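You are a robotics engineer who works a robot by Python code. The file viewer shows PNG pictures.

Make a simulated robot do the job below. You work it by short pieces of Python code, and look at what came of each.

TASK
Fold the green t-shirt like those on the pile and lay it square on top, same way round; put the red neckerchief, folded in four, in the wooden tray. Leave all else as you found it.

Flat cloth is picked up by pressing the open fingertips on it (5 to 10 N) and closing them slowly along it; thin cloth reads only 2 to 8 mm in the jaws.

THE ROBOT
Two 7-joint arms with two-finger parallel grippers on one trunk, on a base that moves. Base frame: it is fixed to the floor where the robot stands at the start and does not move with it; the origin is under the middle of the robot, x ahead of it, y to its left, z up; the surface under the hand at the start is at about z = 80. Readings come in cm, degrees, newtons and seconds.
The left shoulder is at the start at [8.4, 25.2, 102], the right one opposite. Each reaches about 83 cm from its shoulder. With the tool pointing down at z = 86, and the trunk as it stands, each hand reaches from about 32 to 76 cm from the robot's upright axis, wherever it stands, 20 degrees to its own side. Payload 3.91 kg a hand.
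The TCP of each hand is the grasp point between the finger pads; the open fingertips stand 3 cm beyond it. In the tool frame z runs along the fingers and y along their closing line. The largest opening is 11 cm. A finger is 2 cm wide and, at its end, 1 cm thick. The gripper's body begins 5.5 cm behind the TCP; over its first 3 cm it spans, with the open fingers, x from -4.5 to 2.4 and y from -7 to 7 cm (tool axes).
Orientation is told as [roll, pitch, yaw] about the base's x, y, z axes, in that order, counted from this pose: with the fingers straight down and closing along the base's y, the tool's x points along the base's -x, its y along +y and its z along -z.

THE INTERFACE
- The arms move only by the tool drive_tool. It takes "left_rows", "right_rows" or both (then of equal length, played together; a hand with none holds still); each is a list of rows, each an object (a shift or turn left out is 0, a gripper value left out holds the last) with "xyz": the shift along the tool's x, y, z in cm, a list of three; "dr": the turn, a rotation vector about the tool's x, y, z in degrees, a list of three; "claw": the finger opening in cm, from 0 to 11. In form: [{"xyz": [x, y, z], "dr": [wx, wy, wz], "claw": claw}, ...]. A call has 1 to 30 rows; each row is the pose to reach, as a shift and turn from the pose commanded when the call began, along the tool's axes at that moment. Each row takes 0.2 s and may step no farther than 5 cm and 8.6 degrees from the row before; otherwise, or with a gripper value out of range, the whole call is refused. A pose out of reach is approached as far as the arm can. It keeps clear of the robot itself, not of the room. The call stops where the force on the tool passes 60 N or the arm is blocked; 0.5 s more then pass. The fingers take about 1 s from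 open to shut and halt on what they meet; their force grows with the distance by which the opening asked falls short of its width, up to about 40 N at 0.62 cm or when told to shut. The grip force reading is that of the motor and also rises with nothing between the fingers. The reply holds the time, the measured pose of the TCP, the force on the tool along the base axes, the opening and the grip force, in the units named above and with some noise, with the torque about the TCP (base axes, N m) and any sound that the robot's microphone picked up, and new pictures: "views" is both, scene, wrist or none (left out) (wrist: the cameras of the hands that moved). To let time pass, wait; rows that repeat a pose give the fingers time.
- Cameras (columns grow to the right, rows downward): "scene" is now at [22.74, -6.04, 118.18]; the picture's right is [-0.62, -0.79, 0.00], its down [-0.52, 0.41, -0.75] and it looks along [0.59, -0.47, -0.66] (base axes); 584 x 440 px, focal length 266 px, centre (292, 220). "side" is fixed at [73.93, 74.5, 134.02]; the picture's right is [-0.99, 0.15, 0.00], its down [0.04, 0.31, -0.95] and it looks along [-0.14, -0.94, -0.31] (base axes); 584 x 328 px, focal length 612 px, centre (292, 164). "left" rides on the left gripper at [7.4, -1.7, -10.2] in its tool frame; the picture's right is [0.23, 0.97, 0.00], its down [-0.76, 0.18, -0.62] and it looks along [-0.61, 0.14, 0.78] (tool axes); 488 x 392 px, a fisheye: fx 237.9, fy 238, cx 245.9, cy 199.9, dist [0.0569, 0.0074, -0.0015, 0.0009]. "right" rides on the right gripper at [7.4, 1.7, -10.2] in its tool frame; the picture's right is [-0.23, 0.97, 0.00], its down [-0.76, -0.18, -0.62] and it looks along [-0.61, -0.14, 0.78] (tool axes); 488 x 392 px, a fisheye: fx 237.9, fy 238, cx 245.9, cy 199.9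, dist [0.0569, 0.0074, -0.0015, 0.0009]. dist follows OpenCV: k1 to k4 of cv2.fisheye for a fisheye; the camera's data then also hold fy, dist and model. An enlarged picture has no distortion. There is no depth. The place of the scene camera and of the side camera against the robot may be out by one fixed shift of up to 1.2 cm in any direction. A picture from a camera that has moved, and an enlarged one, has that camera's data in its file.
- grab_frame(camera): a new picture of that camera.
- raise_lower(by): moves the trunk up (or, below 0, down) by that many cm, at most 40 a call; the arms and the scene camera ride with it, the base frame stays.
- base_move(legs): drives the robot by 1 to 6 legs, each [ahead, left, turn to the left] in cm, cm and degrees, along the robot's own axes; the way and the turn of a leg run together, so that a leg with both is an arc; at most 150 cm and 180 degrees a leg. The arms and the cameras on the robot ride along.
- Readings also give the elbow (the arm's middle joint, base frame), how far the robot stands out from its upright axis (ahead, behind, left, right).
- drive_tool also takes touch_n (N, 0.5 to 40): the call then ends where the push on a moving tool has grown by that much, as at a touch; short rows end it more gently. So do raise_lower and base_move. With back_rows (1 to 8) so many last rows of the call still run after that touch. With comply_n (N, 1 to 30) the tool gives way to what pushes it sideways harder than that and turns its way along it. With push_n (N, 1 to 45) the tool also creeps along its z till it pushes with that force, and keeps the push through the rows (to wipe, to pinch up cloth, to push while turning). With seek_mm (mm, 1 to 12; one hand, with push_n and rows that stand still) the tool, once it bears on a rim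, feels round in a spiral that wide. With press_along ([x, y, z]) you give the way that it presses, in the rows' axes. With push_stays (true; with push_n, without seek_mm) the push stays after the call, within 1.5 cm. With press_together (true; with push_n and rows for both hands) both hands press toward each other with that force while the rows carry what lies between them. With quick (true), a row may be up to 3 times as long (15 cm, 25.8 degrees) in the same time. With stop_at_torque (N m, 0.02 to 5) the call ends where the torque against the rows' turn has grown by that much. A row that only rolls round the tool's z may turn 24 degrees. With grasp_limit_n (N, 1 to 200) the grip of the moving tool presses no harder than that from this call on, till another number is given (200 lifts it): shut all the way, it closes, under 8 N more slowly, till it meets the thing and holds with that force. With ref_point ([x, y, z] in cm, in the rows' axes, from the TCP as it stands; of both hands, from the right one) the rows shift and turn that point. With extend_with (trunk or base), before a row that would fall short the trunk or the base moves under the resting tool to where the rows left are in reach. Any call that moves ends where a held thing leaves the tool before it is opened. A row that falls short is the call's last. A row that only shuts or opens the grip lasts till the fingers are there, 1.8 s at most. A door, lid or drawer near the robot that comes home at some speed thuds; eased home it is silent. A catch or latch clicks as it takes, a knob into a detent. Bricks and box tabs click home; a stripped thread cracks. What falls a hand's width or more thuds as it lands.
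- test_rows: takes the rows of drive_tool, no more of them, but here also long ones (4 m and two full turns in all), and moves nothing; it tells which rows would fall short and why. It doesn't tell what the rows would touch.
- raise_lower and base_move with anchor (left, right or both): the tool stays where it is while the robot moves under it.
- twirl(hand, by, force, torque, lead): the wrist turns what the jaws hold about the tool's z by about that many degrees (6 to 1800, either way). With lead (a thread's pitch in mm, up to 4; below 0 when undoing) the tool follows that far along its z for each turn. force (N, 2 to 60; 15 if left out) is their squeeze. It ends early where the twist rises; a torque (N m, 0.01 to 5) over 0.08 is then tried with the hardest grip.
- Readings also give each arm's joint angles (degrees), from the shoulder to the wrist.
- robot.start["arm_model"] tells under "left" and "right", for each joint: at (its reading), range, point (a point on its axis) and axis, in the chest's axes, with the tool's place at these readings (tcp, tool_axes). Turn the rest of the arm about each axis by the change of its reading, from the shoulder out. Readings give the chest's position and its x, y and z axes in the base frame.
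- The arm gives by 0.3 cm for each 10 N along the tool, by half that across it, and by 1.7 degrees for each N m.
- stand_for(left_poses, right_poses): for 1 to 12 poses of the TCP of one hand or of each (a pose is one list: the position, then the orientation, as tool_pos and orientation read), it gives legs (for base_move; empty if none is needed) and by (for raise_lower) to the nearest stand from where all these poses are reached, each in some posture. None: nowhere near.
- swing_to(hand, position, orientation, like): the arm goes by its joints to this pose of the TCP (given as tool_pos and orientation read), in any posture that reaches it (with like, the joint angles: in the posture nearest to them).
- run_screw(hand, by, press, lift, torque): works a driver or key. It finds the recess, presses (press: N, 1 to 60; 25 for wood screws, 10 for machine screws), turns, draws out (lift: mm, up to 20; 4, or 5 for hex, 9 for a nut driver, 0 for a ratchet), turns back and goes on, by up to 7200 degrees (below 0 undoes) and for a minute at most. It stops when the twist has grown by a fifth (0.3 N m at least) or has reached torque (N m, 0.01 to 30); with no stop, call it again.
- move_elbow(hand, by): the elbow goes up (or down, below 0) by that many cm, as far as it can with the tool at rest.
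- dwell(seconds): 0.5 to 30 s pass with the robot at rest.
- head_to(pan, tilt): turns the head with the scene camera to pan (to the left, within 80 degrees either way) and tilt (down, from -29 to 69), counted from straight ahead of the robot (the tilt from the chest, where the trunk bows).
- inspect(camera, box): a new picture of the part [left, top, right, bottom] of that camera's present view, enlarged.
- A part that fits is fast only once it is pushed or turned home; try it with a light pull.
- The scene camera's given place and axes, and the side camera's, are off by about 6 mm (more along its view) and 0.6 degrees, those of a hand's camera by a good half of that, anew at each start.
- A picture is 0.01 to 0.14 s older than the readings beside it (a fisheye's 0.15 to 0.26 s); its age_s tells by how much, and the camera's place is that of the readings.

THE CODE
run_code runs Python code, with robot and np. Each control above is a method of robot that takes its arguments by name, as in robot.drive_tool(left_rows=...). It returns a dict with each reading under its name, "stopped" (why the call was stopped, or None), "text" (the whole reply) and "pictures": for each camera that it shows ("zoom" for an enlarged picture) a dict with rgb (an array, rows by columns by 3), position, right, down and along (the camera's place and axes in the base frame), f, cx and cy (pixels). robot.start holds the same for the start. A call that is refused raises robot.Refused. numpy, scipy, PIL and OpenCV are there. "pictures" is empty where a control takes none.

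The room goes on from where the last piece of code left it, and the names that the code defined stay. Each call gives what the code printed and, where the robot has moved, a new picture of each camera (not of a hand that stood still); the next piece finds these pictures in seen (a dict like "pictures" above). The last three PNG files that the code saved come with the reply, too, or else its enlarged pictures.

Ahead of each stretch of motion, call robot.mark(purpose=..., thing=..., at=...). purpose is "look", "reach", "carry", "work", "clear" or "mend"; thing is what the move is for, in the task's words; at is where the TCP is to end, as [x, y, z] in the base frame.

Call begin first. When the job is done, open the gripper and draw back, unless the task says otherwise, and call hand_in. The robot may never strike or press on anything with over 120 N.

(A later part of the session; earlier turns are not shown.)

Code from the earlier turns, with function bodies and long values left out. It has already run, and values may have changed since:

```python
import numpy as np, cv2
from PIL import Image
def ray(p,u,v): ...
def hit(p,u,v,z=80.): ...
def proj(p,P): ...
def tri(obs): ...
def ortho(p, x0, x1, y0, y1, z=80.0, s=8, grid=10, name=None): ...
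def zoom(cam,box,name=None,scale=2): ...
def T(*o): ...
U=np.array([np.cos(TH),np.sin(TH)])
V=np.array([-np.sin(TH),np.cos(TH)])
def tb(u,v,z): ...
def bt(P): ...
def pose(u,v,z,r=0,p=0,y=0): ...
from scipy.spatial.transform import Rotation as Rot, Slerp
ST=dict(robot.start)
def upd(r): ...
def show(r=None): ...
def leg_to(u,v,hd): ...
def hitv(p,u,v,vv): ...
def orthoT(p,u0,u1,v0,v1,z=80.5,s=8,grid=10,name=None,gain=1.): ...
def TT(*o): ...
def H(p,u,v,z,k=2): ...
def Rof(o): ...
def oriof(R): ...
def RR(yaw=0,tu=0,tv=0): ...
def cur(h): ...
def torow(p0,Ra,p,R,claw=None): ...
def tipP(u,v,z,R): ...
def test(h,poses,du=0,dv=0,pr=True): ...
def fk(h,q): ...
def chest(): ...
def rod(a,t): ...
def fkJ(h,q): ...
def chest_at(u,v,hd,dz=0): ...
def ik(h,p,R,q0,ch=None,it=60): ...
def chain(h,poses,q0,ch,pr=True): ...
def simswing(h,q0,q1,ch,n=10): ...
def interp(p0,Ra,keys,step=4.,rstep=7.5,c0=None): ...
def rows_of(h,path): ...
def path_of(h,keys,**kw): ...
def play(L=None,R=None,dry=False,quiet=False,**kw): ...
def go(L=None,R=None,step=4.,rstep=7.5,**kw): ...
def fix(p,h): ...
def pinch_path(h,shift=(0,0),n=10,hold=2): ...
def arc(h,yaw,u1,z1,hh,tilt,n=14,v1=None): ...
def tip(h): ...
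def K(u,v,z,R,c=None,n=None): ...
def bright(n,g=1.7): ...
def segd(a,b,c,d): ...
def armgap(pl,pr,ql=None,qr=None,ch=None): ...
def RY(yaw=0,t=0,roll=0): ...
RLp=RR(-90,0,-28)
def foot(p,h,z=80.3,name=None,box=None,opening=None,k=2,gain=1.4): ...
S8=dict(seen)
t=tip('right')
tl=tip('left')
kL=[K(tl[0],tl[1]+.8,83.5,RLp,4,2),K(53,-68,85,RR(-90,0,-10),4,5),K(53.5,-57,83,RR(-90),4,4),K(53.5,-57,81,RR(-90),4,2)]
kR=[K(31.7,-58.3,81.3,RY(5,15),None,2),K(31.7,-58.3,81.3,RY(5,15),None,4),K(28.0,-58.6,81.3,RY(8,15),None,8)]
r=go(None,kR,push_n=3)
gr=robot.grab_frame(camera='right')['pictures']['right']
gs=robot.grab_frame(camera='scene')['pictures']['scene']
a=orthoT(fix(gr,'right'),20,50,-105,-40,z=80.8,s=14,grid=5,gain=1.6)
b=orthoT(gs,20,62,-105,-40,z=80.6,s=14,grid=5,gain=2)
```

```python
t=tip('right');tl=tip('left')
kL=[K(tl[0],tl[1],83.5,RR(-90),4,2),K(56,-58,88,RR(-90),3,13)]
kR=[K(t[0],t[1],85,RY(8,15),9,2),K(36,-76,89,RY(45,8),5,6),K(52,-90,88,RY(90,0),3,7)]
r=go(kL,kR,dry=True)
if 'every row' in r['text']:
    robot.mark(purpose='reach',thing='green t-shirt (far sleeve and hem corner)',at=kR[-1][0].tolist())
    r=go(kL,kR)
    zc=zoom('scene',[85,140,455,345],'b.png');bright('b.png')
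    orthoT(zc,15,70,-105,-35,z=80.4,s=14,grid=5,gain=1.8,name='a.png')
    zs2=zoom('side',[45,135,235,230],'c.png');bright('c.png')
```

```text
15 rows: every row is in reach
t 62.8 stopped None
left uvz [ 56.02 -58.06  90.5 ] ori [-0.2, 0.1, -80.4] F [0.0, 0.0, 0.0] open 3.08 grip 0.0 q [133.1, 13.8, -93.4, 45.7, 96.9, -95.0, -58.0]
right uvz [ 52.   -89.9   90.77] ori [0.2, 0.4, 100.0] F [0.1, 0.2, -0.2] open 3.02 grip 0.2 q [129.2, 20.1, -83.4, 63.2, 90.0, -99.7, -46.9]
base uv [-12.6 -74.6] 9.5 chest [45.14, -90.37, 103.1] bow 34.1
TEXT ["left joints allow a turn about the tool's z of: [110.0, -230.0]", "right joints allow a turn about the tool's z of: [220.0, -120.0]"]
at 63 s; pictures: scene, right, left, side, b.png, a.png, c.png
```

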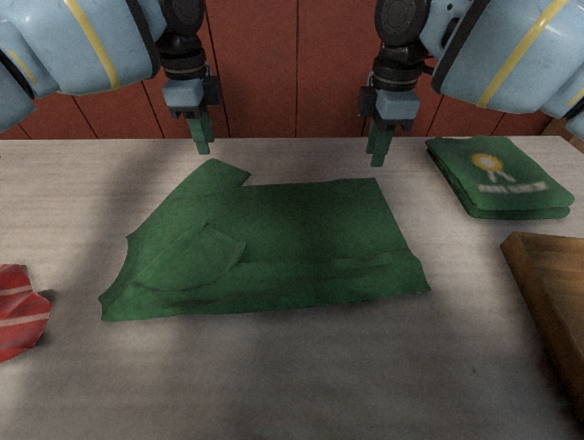

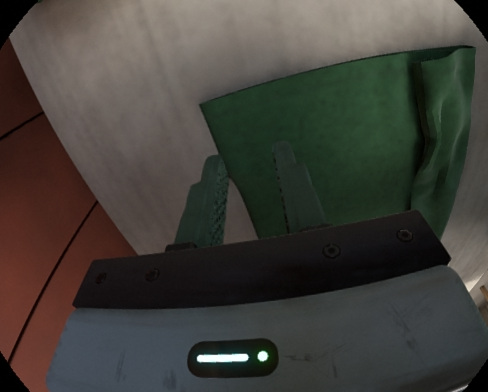

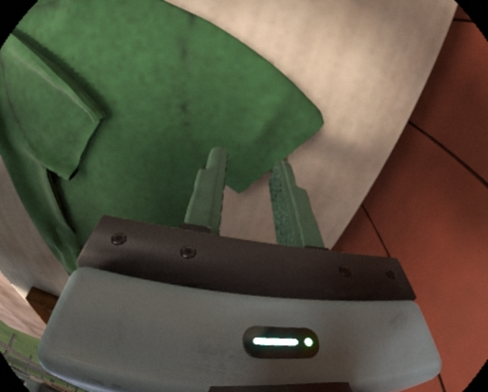

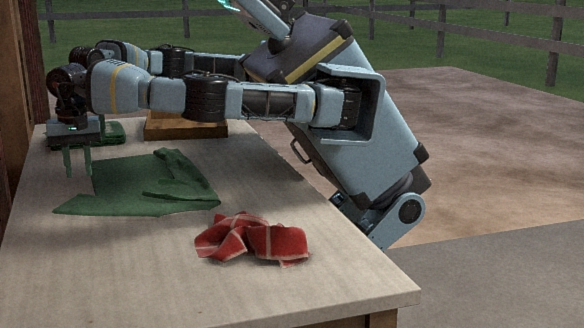

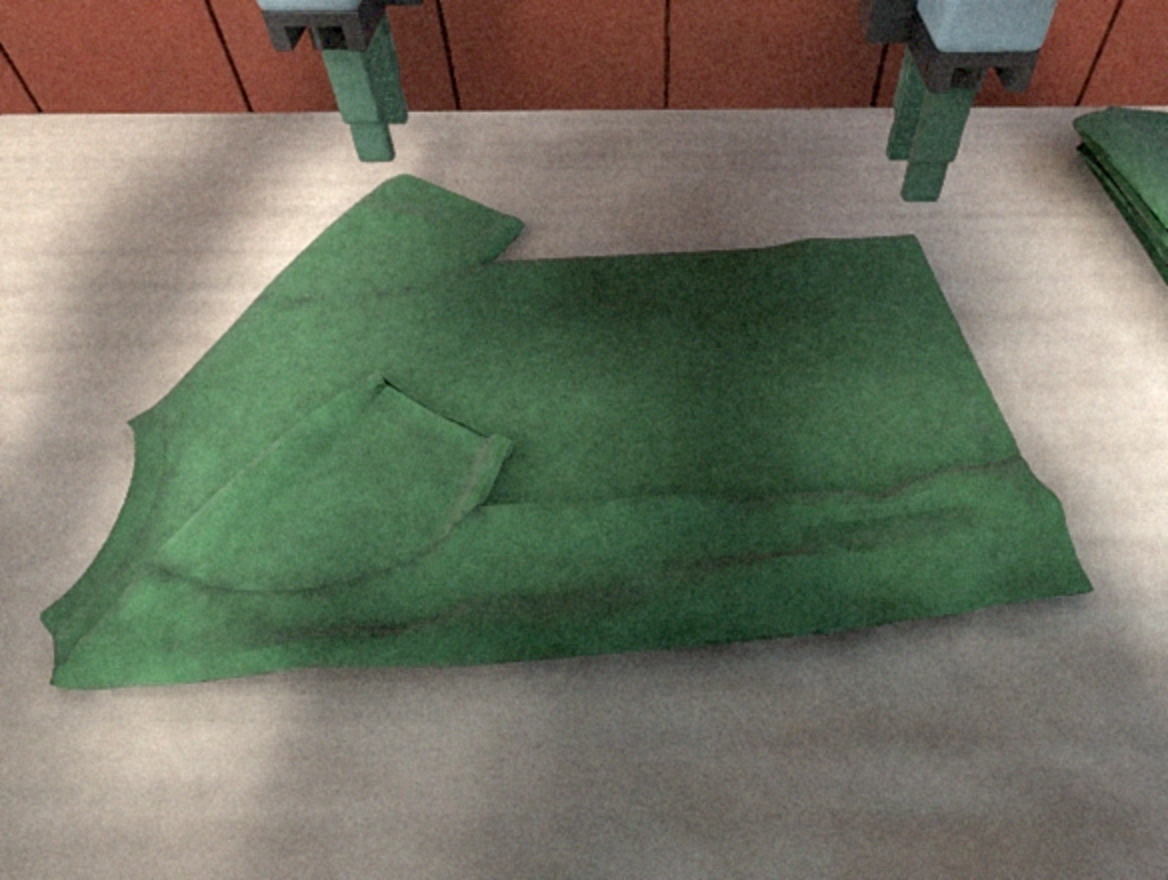

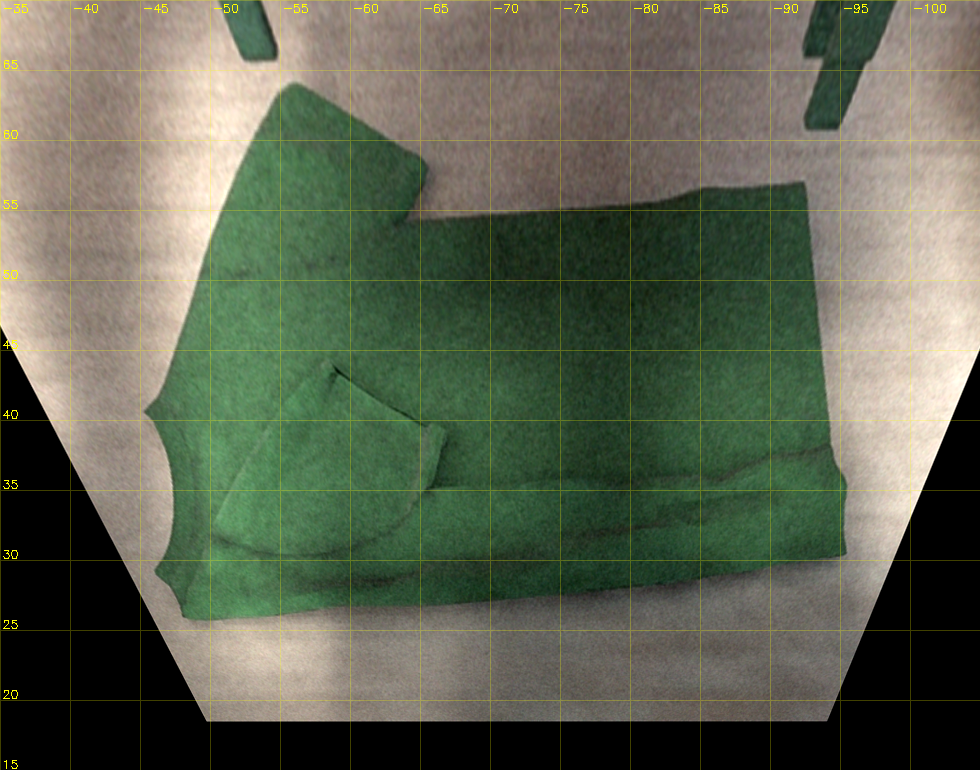

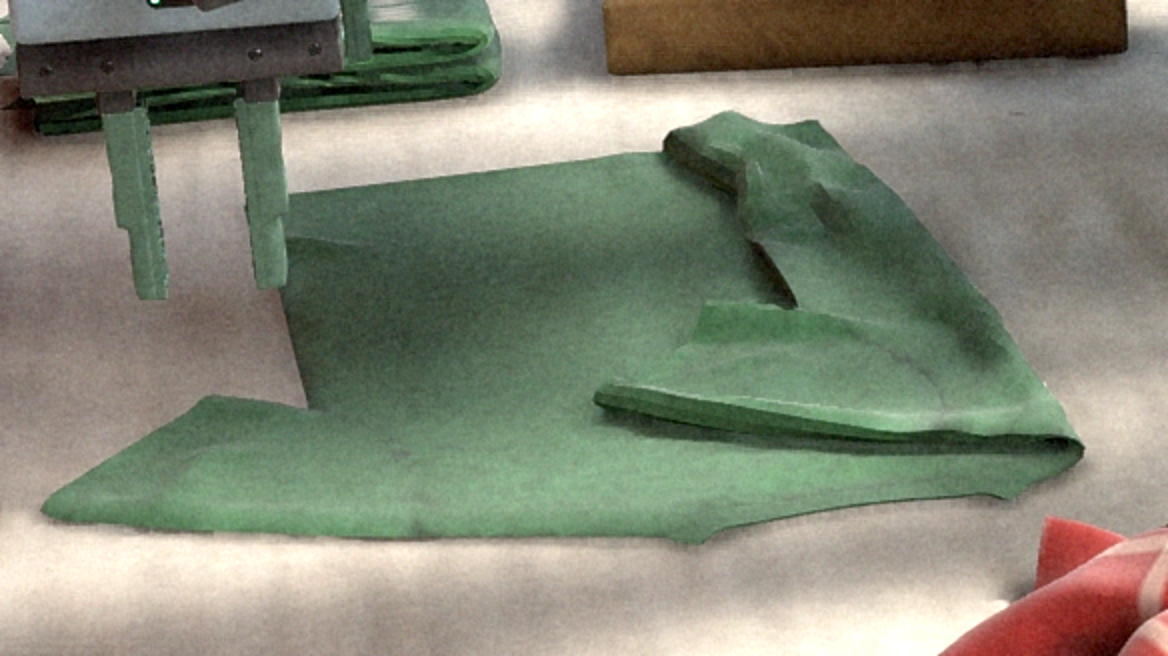

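```python
S10=dict(seen)
a=orthoT(fix(S10['left'],'left'),20,70,-72,-38,z=80.3,s=14,grid=5,gain=1.3);b=orthoT(fix(S10['right'],'right'),20,70,-105,-72,z=80.3,s=14,grid=5,gain=1.8)
Image.fromarray(np.hstack([a,b])).save('a.png')
zp=zoom('scene',[415,120,584,240],'b.png');bright('b.png')
a=orthoT(zp,35,75,-135,-98,z=83.5,s=14,grid=5,gain=1.8);b=orthoT(zp,35,75,-135,-98,z=81,s=14,grid=5,gain=1.8)
Image.fromarray(np.hstack([a,b])).save('c.png')
```

```text
at 63 s; pictures: a.png, b.png, c.png
```

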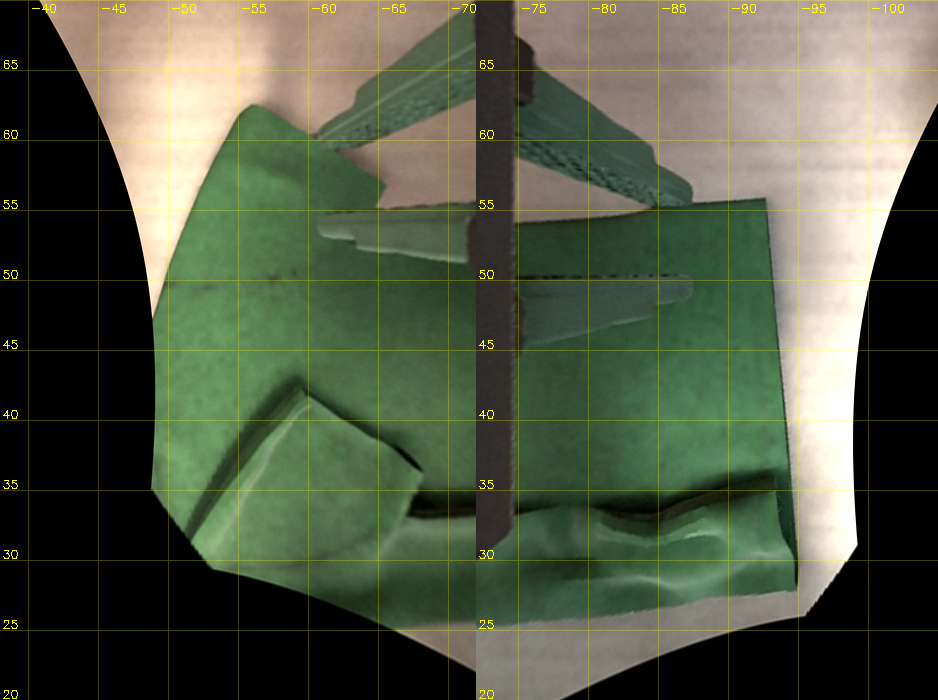

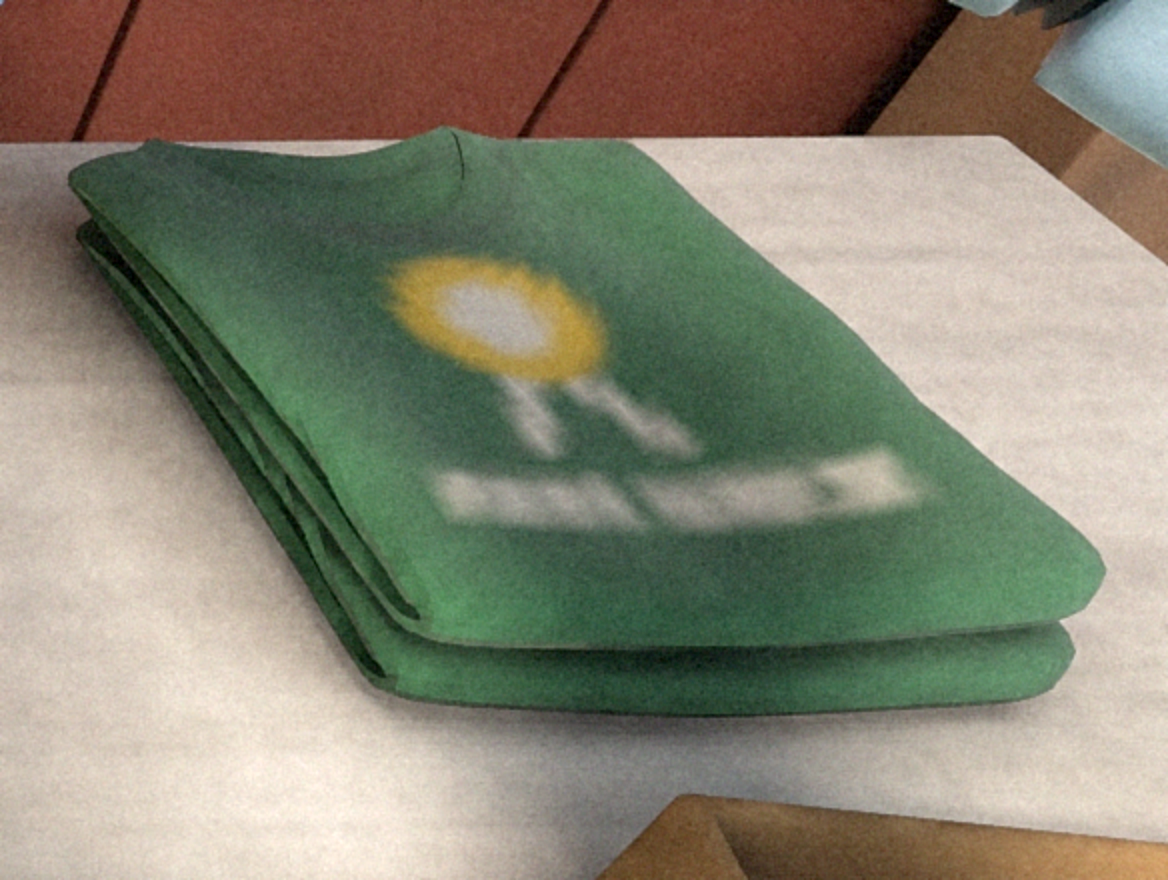

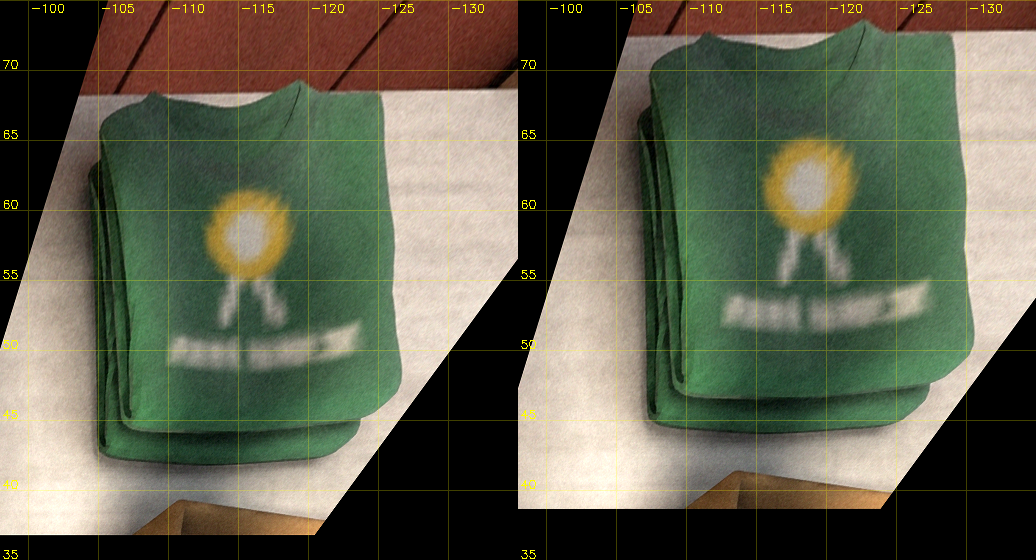

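```python
kL=[K(59.0,-58.0,81.3,RY(-121),2.6,5)];kR=[K(53.7,-90.5,81.5,RY(95.7),2.6,5)]
r=go(kL,kR,dry=True)
if 'every row' in r['text']:
    robot.mark(purpose='reach',thing='green t-shirt (far sleeve and hem corner)',at=kL[0][0].tolist())
    r=go(kL,kR)
    zl=zoom('left',[170,80,330,240]);zr=zoom('right',[165,80,325,240])
    foot(fix(zl,'left'),'left',name='a.png',z=80.2);foot(fix(zr,'right'),'right',name='b.png',z=80.5,gain=1.8)
```

```text
5 rows: every row is in reach
t 64.2 stopped None
left uvz [ 58.92 -58.02  84.35] ori [0.0, 0.1, -111.5] F [0.5, 0.4, 0.1] open 2.66 grip 0.1 q [126.6, 5.2, -92.7, 27.0, 93.1, -90.5, -99.3]
right uvz [ 53.68 -90.51  84.45] ori [-0.1, -0.4, 105.3] F [-0.1, 0.0, -0.4] open 2.74 grip 0.0 q [124.2, 19.4, -85.9, 59.5, 87.8, -92.8, -55.7]
base uv [-12.6 -74.6] 9.5 chest [45.14, -90.39, 103.1] bow 34.1
TEXT ["left joints allow a turn about the tool's z of: [70.0, -270.0]", "right joints allow a turn about the tool's z of: [230.0, -110.0]"]
at 64 s; pictures: scene, right, left, side, a.png, b.png
```

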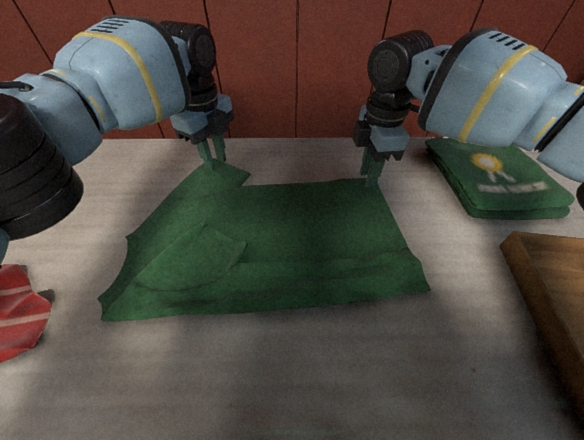

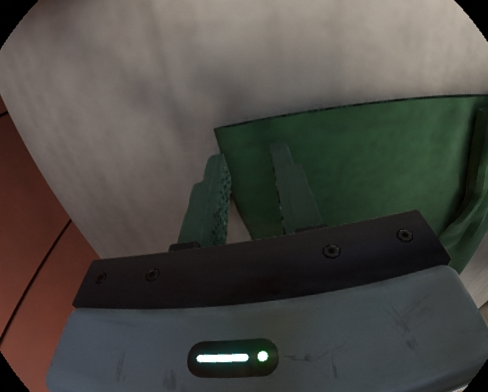

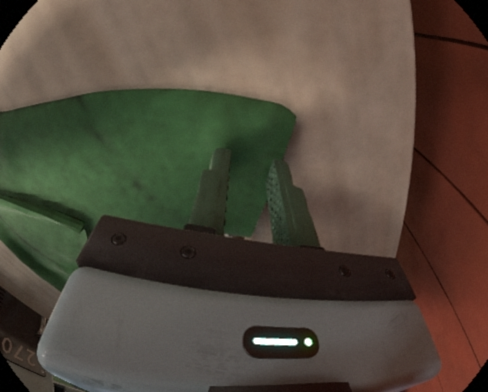

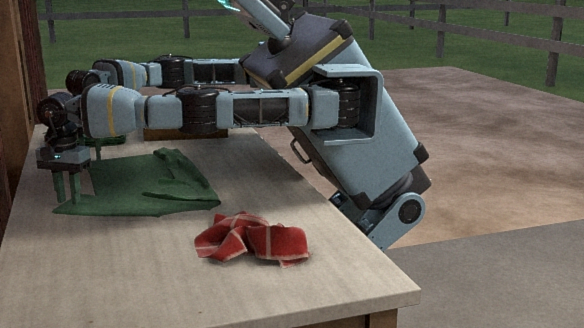

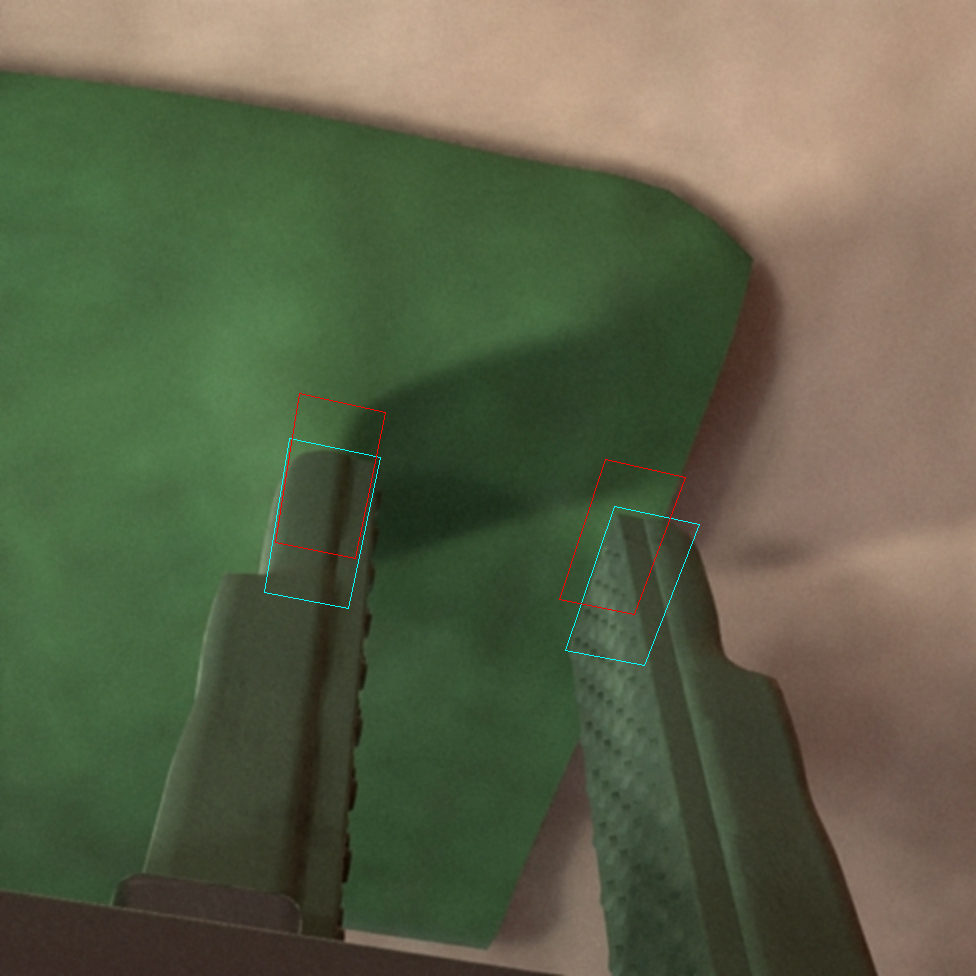

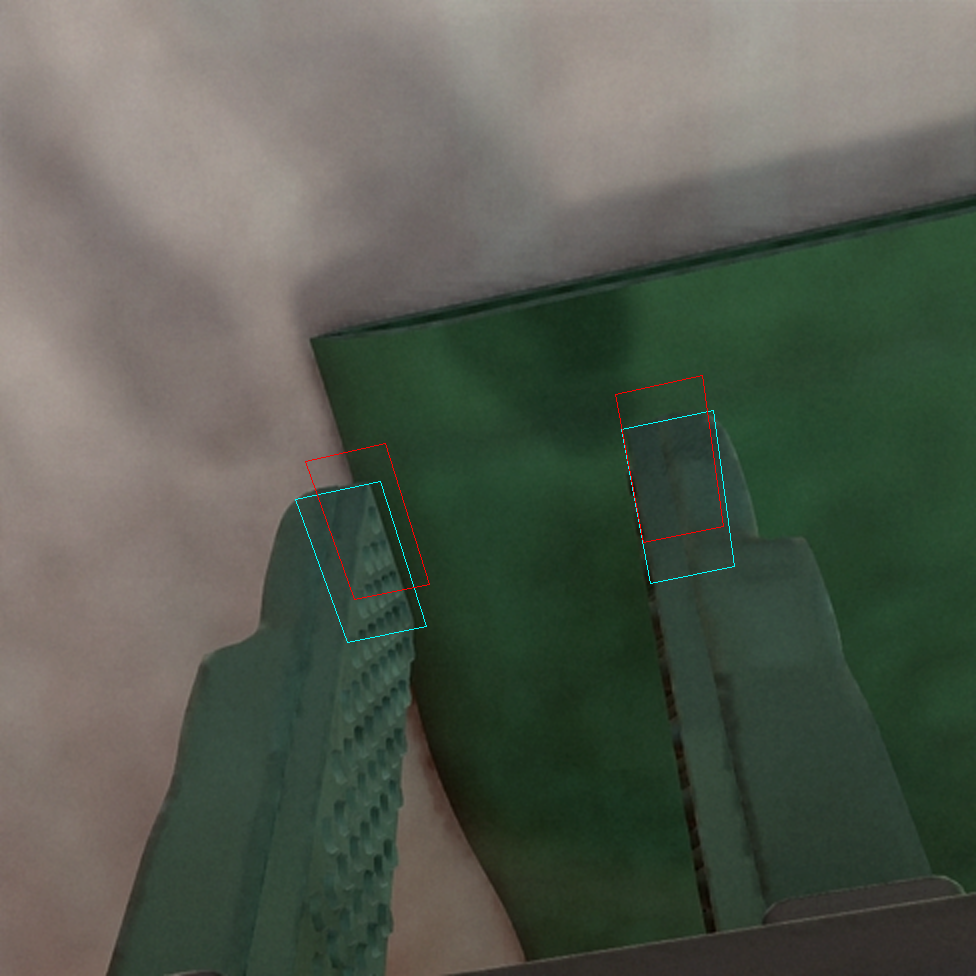

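```python
def press_pinch(h,adj=(0,0),shift=(0,0),dz=-0.5,wait=6,n=7,hold=2):
    p,R=cur(h);o=ST[h+'_opening'];a=np.array([*(adj[0]*U+adj[1]*V),dz]);d=np.array([*(shift[0]*U+shift[1]*V),0.])
    return [(p+a*min(1,i/2),R,None) for i in range(1,wait+1)]+[(p+a+d*min(1,i/n),R,max(0,o*(1-i/n))) for i in range(1,n+1+hold)]
robot.mark(purpose='work',thing='green t-shirt (pinch far side)',at=tb(58,-57.5,83.1).tolist())
r=play(press_pinch('left',(0.2,-0.12),(-1.0,0.6)),press_pinch('right',(-0.15,0),(-1.2,-0.1)),push_n=7)
zl=zoom('left',[170,80,330,240],'a.png');zr=zoom('right',[165,80,325,240],'b.png');bright('a.png');bright('b.png',2)
zs2=zoom('side',[45,135,185,225],'c.png');bright('c.png')
print(tip('left'),tip('right'))
```

```text
t 67.4 stopped None
left uvz [ 58.2  -57.56  83.17] ori [0.3, 0.0, -111.5] F [2.1, 0.2, 6.5] open 0.34 grip 40.5 q [125.5, 9.3, -92.2, 34.9, 92.2, -89.2, -95.6]
right uvz [ 52.42 -90.52  83.46] ori [-0.1, -0.3, 105.2] F [1.8, -0.1, 6.5] open 0.31 grip 32.9 q [122.9, 21.6, -85.6, 64.5, 87.1, -92.4, -52.8]
base uv [-12.6 -74.6] 9.5 chest [45.08, -90.37, 103.12] bow 34.1
TEXT ["left joints allow a turn about the tool's z of: [70.0, -260.0]", "right joints allow a turn about the tool's z of: [220.0, -120.0]"]
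[ 58.21736106 -57.5677836   80.17004112] [ 52.42212128 -90.49987376  80.46004569]
at 67 s; pictures: scene, right, left, side, a.png, b.png, c.png
```

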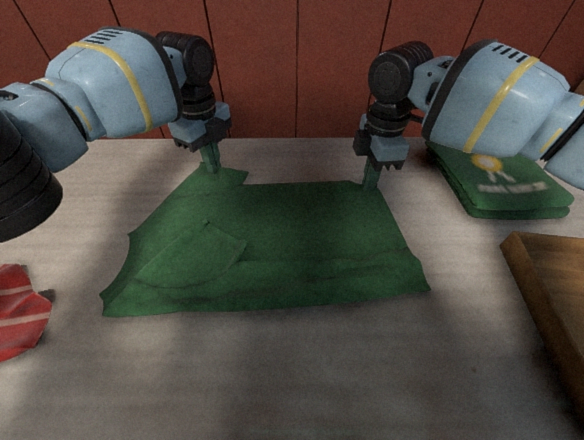

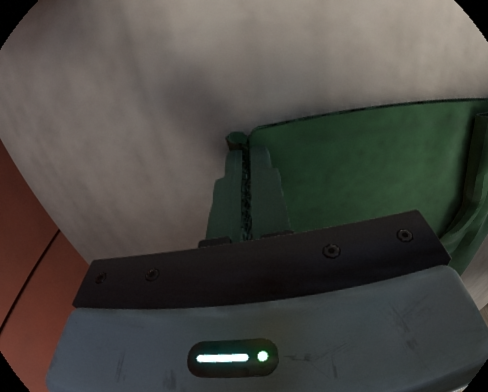

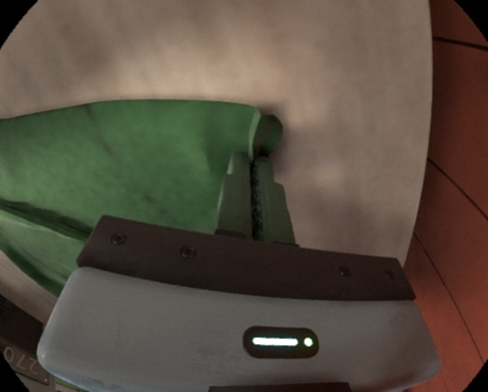

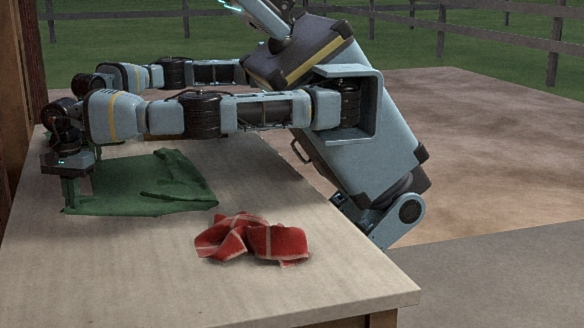

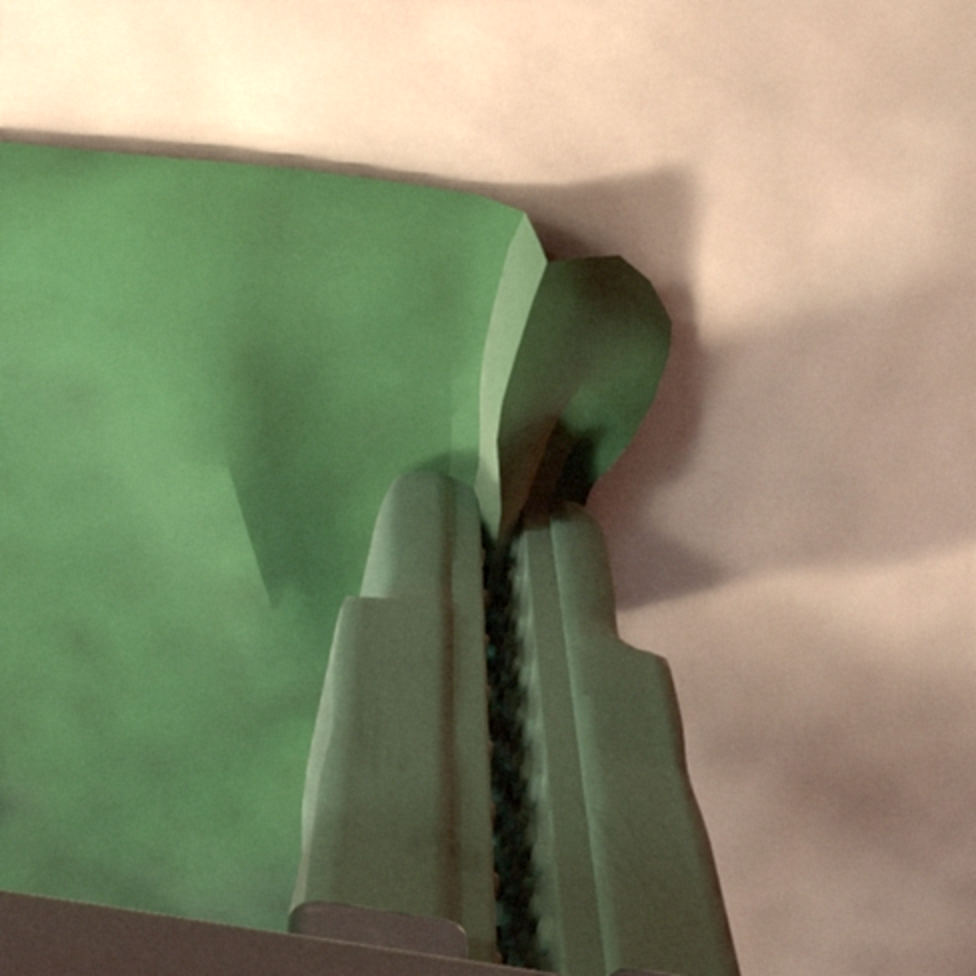

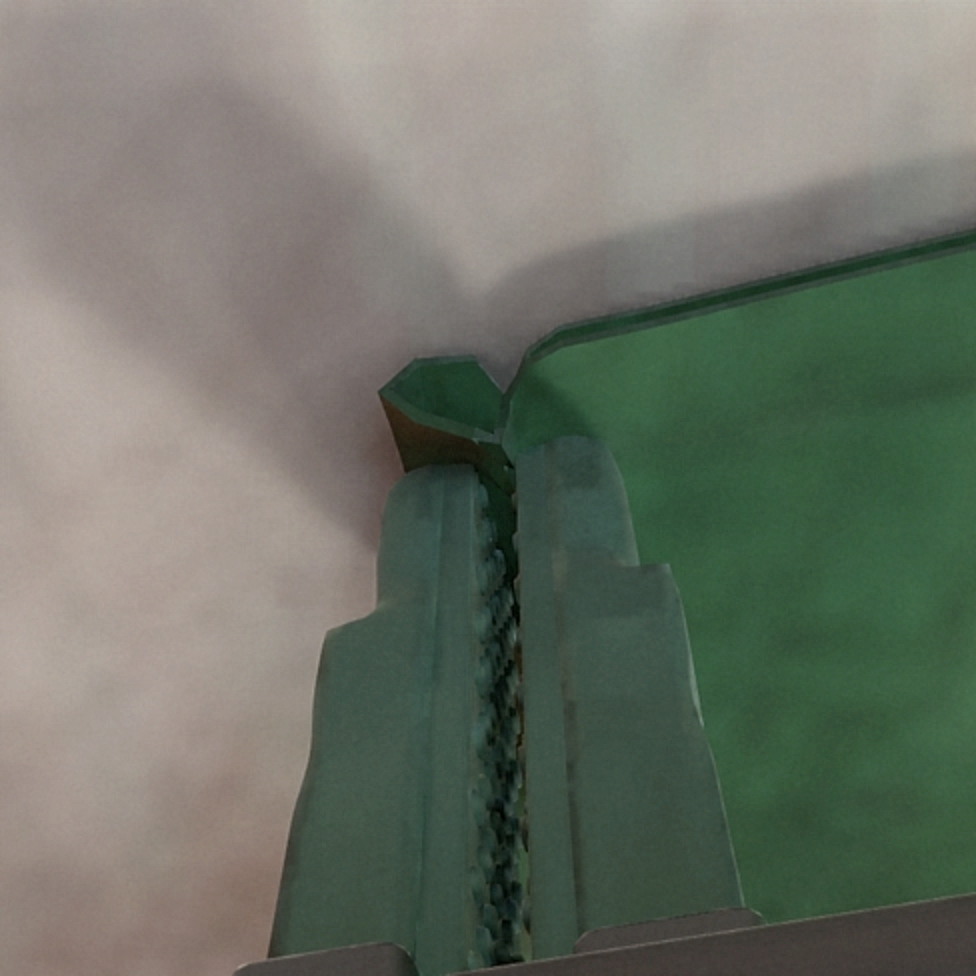

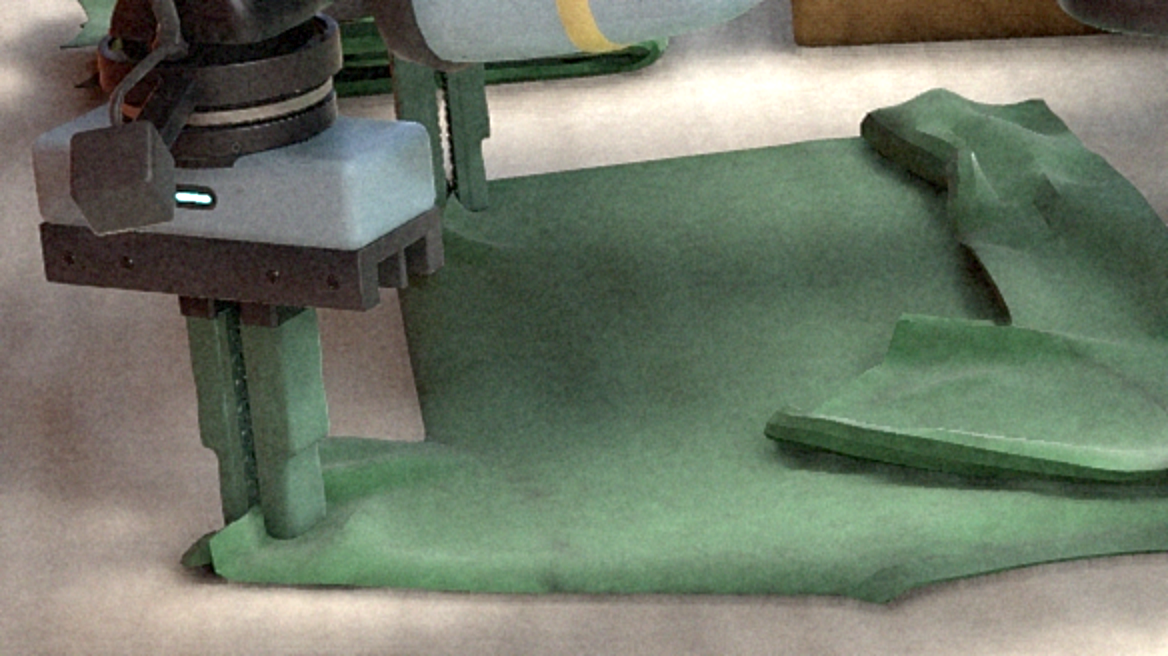

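```python
def arc2(h,end,R1,hh,n=16,ease=1.):
    p,R=cur(h);t=bt(p+3*R[:,2]);end=np.array(end,float);sl=Slerp([0,1],Rot.from_matrix([R,R1]));out=[]
    for i in range(1,n+1):
        s=i/n;a=np.pi*s;w=(1-np.cos(a))/2;Rn=sl(s**ease).as_matrix();q=t+(end-t)*w;q[2]+=hh*np.sin(a)
        out.append((tipP(*q,Rn),Rn,None))
    return out
RLe=RR(-50,52*.766,52*.643);RRe=RR(95.7,55,5.5)
AL=arc2('left',(35.9,-59.8,82.9),RLe,8,n=18);AR=arc2('right',(45.4,-91.2,82.0),RRe,2.4,n=18)
print(chain('left',[a[:2] for a in AL[2::3]],ST['left_joint angles'],chest()) and '')
print(chain('right',[a[:2] for a in AR[2::3]],ST['right_joint angles'],chest()) and '')
armgap(AL[-1],AR[-1])
r=play(AL,AR,dry=True)
```

```text
left [ 56. -58.  87.] err 0.0 [131.  20. -95.  61.  89. -85. -69.] elbow [ 28. -41. 105.] wrist [ 53. -58. 106.]
left [ 52. -58.  91.] err 0.0 [136.  28. -95.  84.  82. -85. -43.] elbow [ 26. -36. 108.] wrist [ 46. -60. 109.]
left [ 46. -59.  92.] err 0.0 [140.  32. -98. 104.  76. -89. -16.] elbow [ 25. -34. 110.] wrist [ 38. -62. 109.]
left [ 40. -60.  92.] err 0.0 [ 146.   30. -104.  118.   72.  -93.   12.] elbow [ 24. -35. 112.] wrist [ 30. -65. 107.]
left [ 36. -61.  89.] err 0.0 [ 150.   22. -114.  126.   70.  -97.   39.] elbow [ 25. -40. 115.] wrist [ 25. -68. 102.]
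left [ 34. -61.  85.] err 0.0 [ 150.    9. -124.  125.   70.  -99.   63.] elbow [ 27. -46. 115.] wrist [ 23. -71.  96.]

right [ 51. -91.  85.] err 0.0 [128.  28. -92.  78.  86. -83. -45.] elbow [  27. -113.  103.] wrist [ 48. -91. 103.]
right [ 50. -91.  86.] err 0.0 [127.  34. -90.  92.  77. -80. -36.] elbow [  25. -116.  103.] wrist [ 44. -91. 104.]
right [ 48. -91.  86.] err 0.0 [125.  40. -89. 105.  67. -78. -28.] elbow [  23. -119.  102.] wrist [ 39. -92. 103.]
right [ 45. -91.  86.] err 0.0 [122.  44. -88. 116.  54. -77. -20.] elbow [  22. -121.  101.] wrist [ 34. -92. 101.]
right [ 44. -91.  85.] err 0.0 [117.  47. -88. 124.  39. -77. -13.] elbow [  20. -122.   99.] wrist [ 30. -93.  98.]
right [ 43. -91.  84.] err 0.0 [109.  49. -88. 129.  22. -77.  -8.] elbow [  19. -123.   96.] wrist [ 27. -93.  95.]

err 0.0 0.0 [ 150.    9. -124.  125.   70.  -99.   63.] [108.  48. -86. 129.  22. -77.  -9.] fore-fore 22.6 foreL-handR 22.6 handL-foreR 22.6 hand-hand 22.6
18 rows: every row is in reach
at 67 s; pictures: scene, side
```

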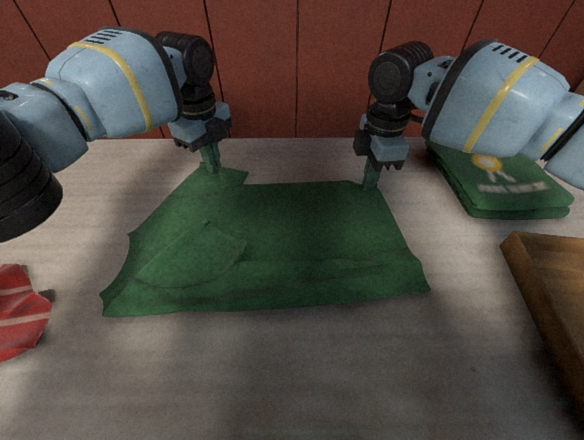

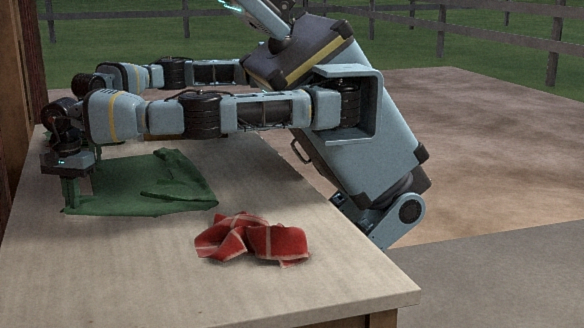

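```python
RLe=RR(-50,48*.766,48*.643);RRe=RR(95.7,46,4.6)
AL=arc2('left',(35.9,-59.8,82.9),RLe,8,n=18);AR=arc2('right',(45.4,-91.2,82.0),RRe,2.4,n=18)
r=play(AL,AR,dry=True)
if 'every row' in r['text']:
    robot.mark(purpose='work',thing='green t-shirt (fold far side in)',at=AL[-1][0].tolist())
    r=play(AL,AR)
    zs2=zoom('side',[85,130,235,225],'c.png');bright('c.png')
    gl=robot.grab_frame(camera='left')['pictures']['left'];gr=robot.grab_frame(camera='right')['pictures']['right']
    a=orthoT(fix(gl,'left'),20,60,-75,-38,z=80.8,s=14,grid=5,gain=1.3);b=orthoT(fix(gr,'right'),20,60,-105,-75,z=80.8,s=14,grid=5,gain=1.8)
    Image.fromarray(np.hstack([a,b])).save('a.png')
```

```text
18 rows: every row is in reach
t 71.4 stopped None
left uvz [ 34.16 -61.26  84.6 ] ori [48.1, 0.3, -40.3] F [-1.0, 1.4, -0.1] open 0.34 grip 40.0 q [144.0, 14.9, -117.2, 124.9, 67.8, -102.6, 58.2]
right uvz [ 43.14 -91.45  83.64] ori [-46.0, 0.2, 105.3] F [-0.1, 0.1, 0.5] open 0.28 grip 32.6 q [116.8, 47.2, -91.2, 125.1, 36.6, -75.9, -10.5]
base uv [-12.6 -74.6] 9.5 chest [45.1, -90.37, 103.26] bow 34.0
TEXT ["left joints allow a turn about the tool's z of: [230.0, -120.0]", "right joints allow a turn about the tool's z of: [270.0, -200.0]"]
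at 72 s; pictures: scene, right, left, side, c.png, a.png
```

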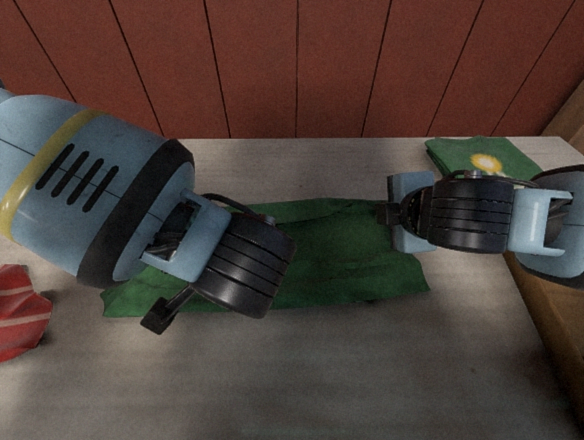

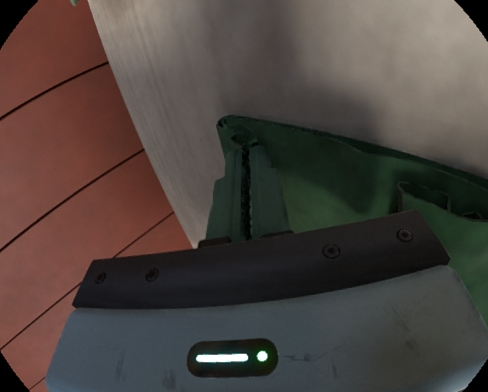

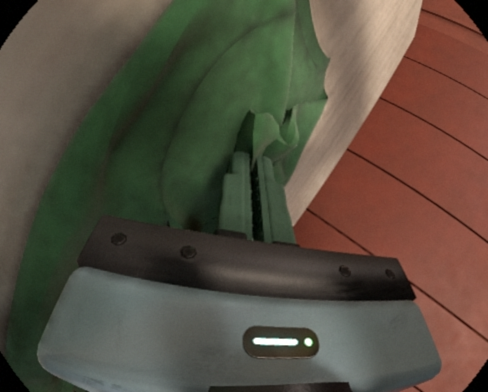

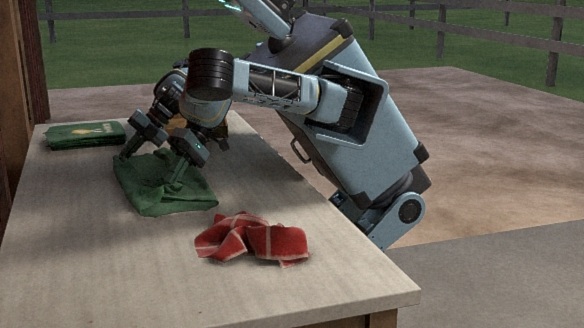

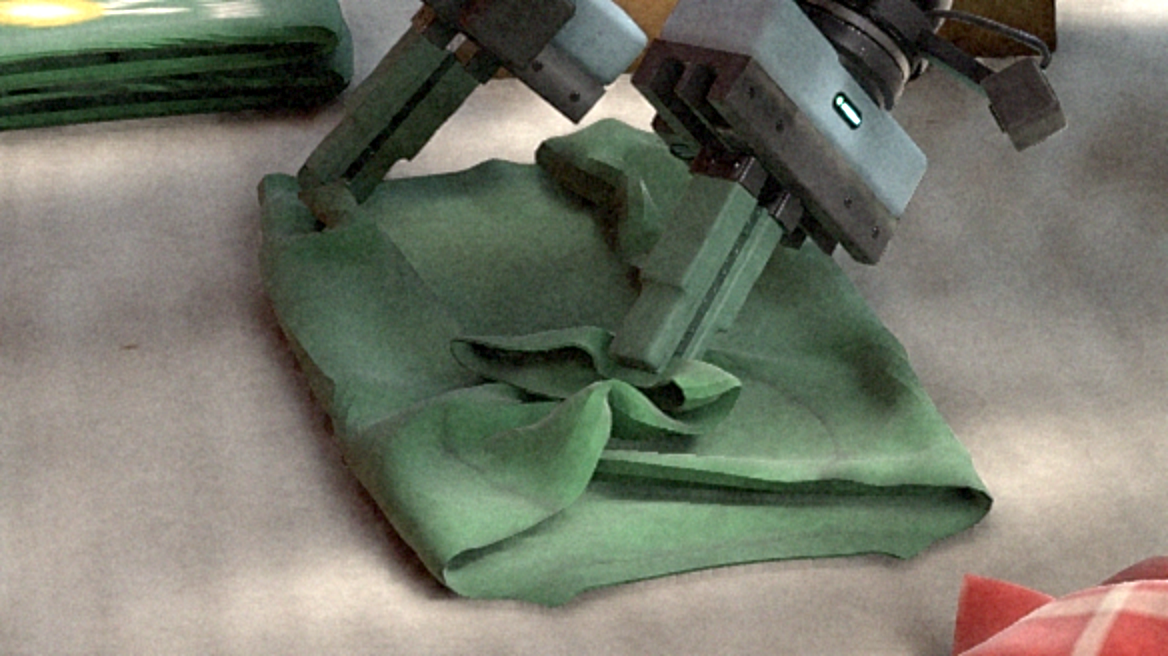

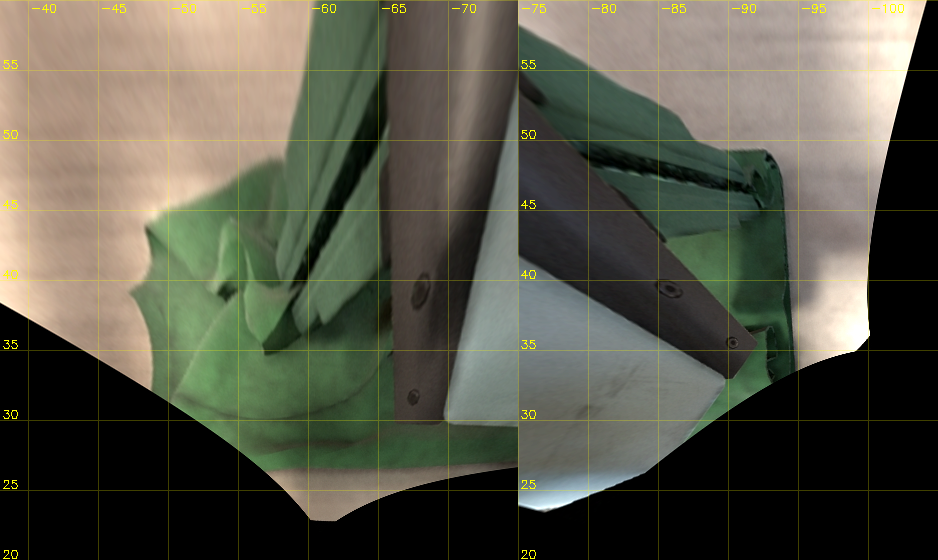

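```python
zl=zoom('left',[170,10,380,220],'a.png');bright('a.png',1.5)
zs3=zoom('side',[120,160,200,215],'b.png');bright('b.png',1.6)
gs=robot.grab_frame(camera='scene')['pictures']['scene']
orthoT(gs,15,60,-105,-38,z=80.8,s=14,grid=5,gain=2,name='c.png')
```

```text
at 72 s; pictures: a.png, b.png, c.png
```

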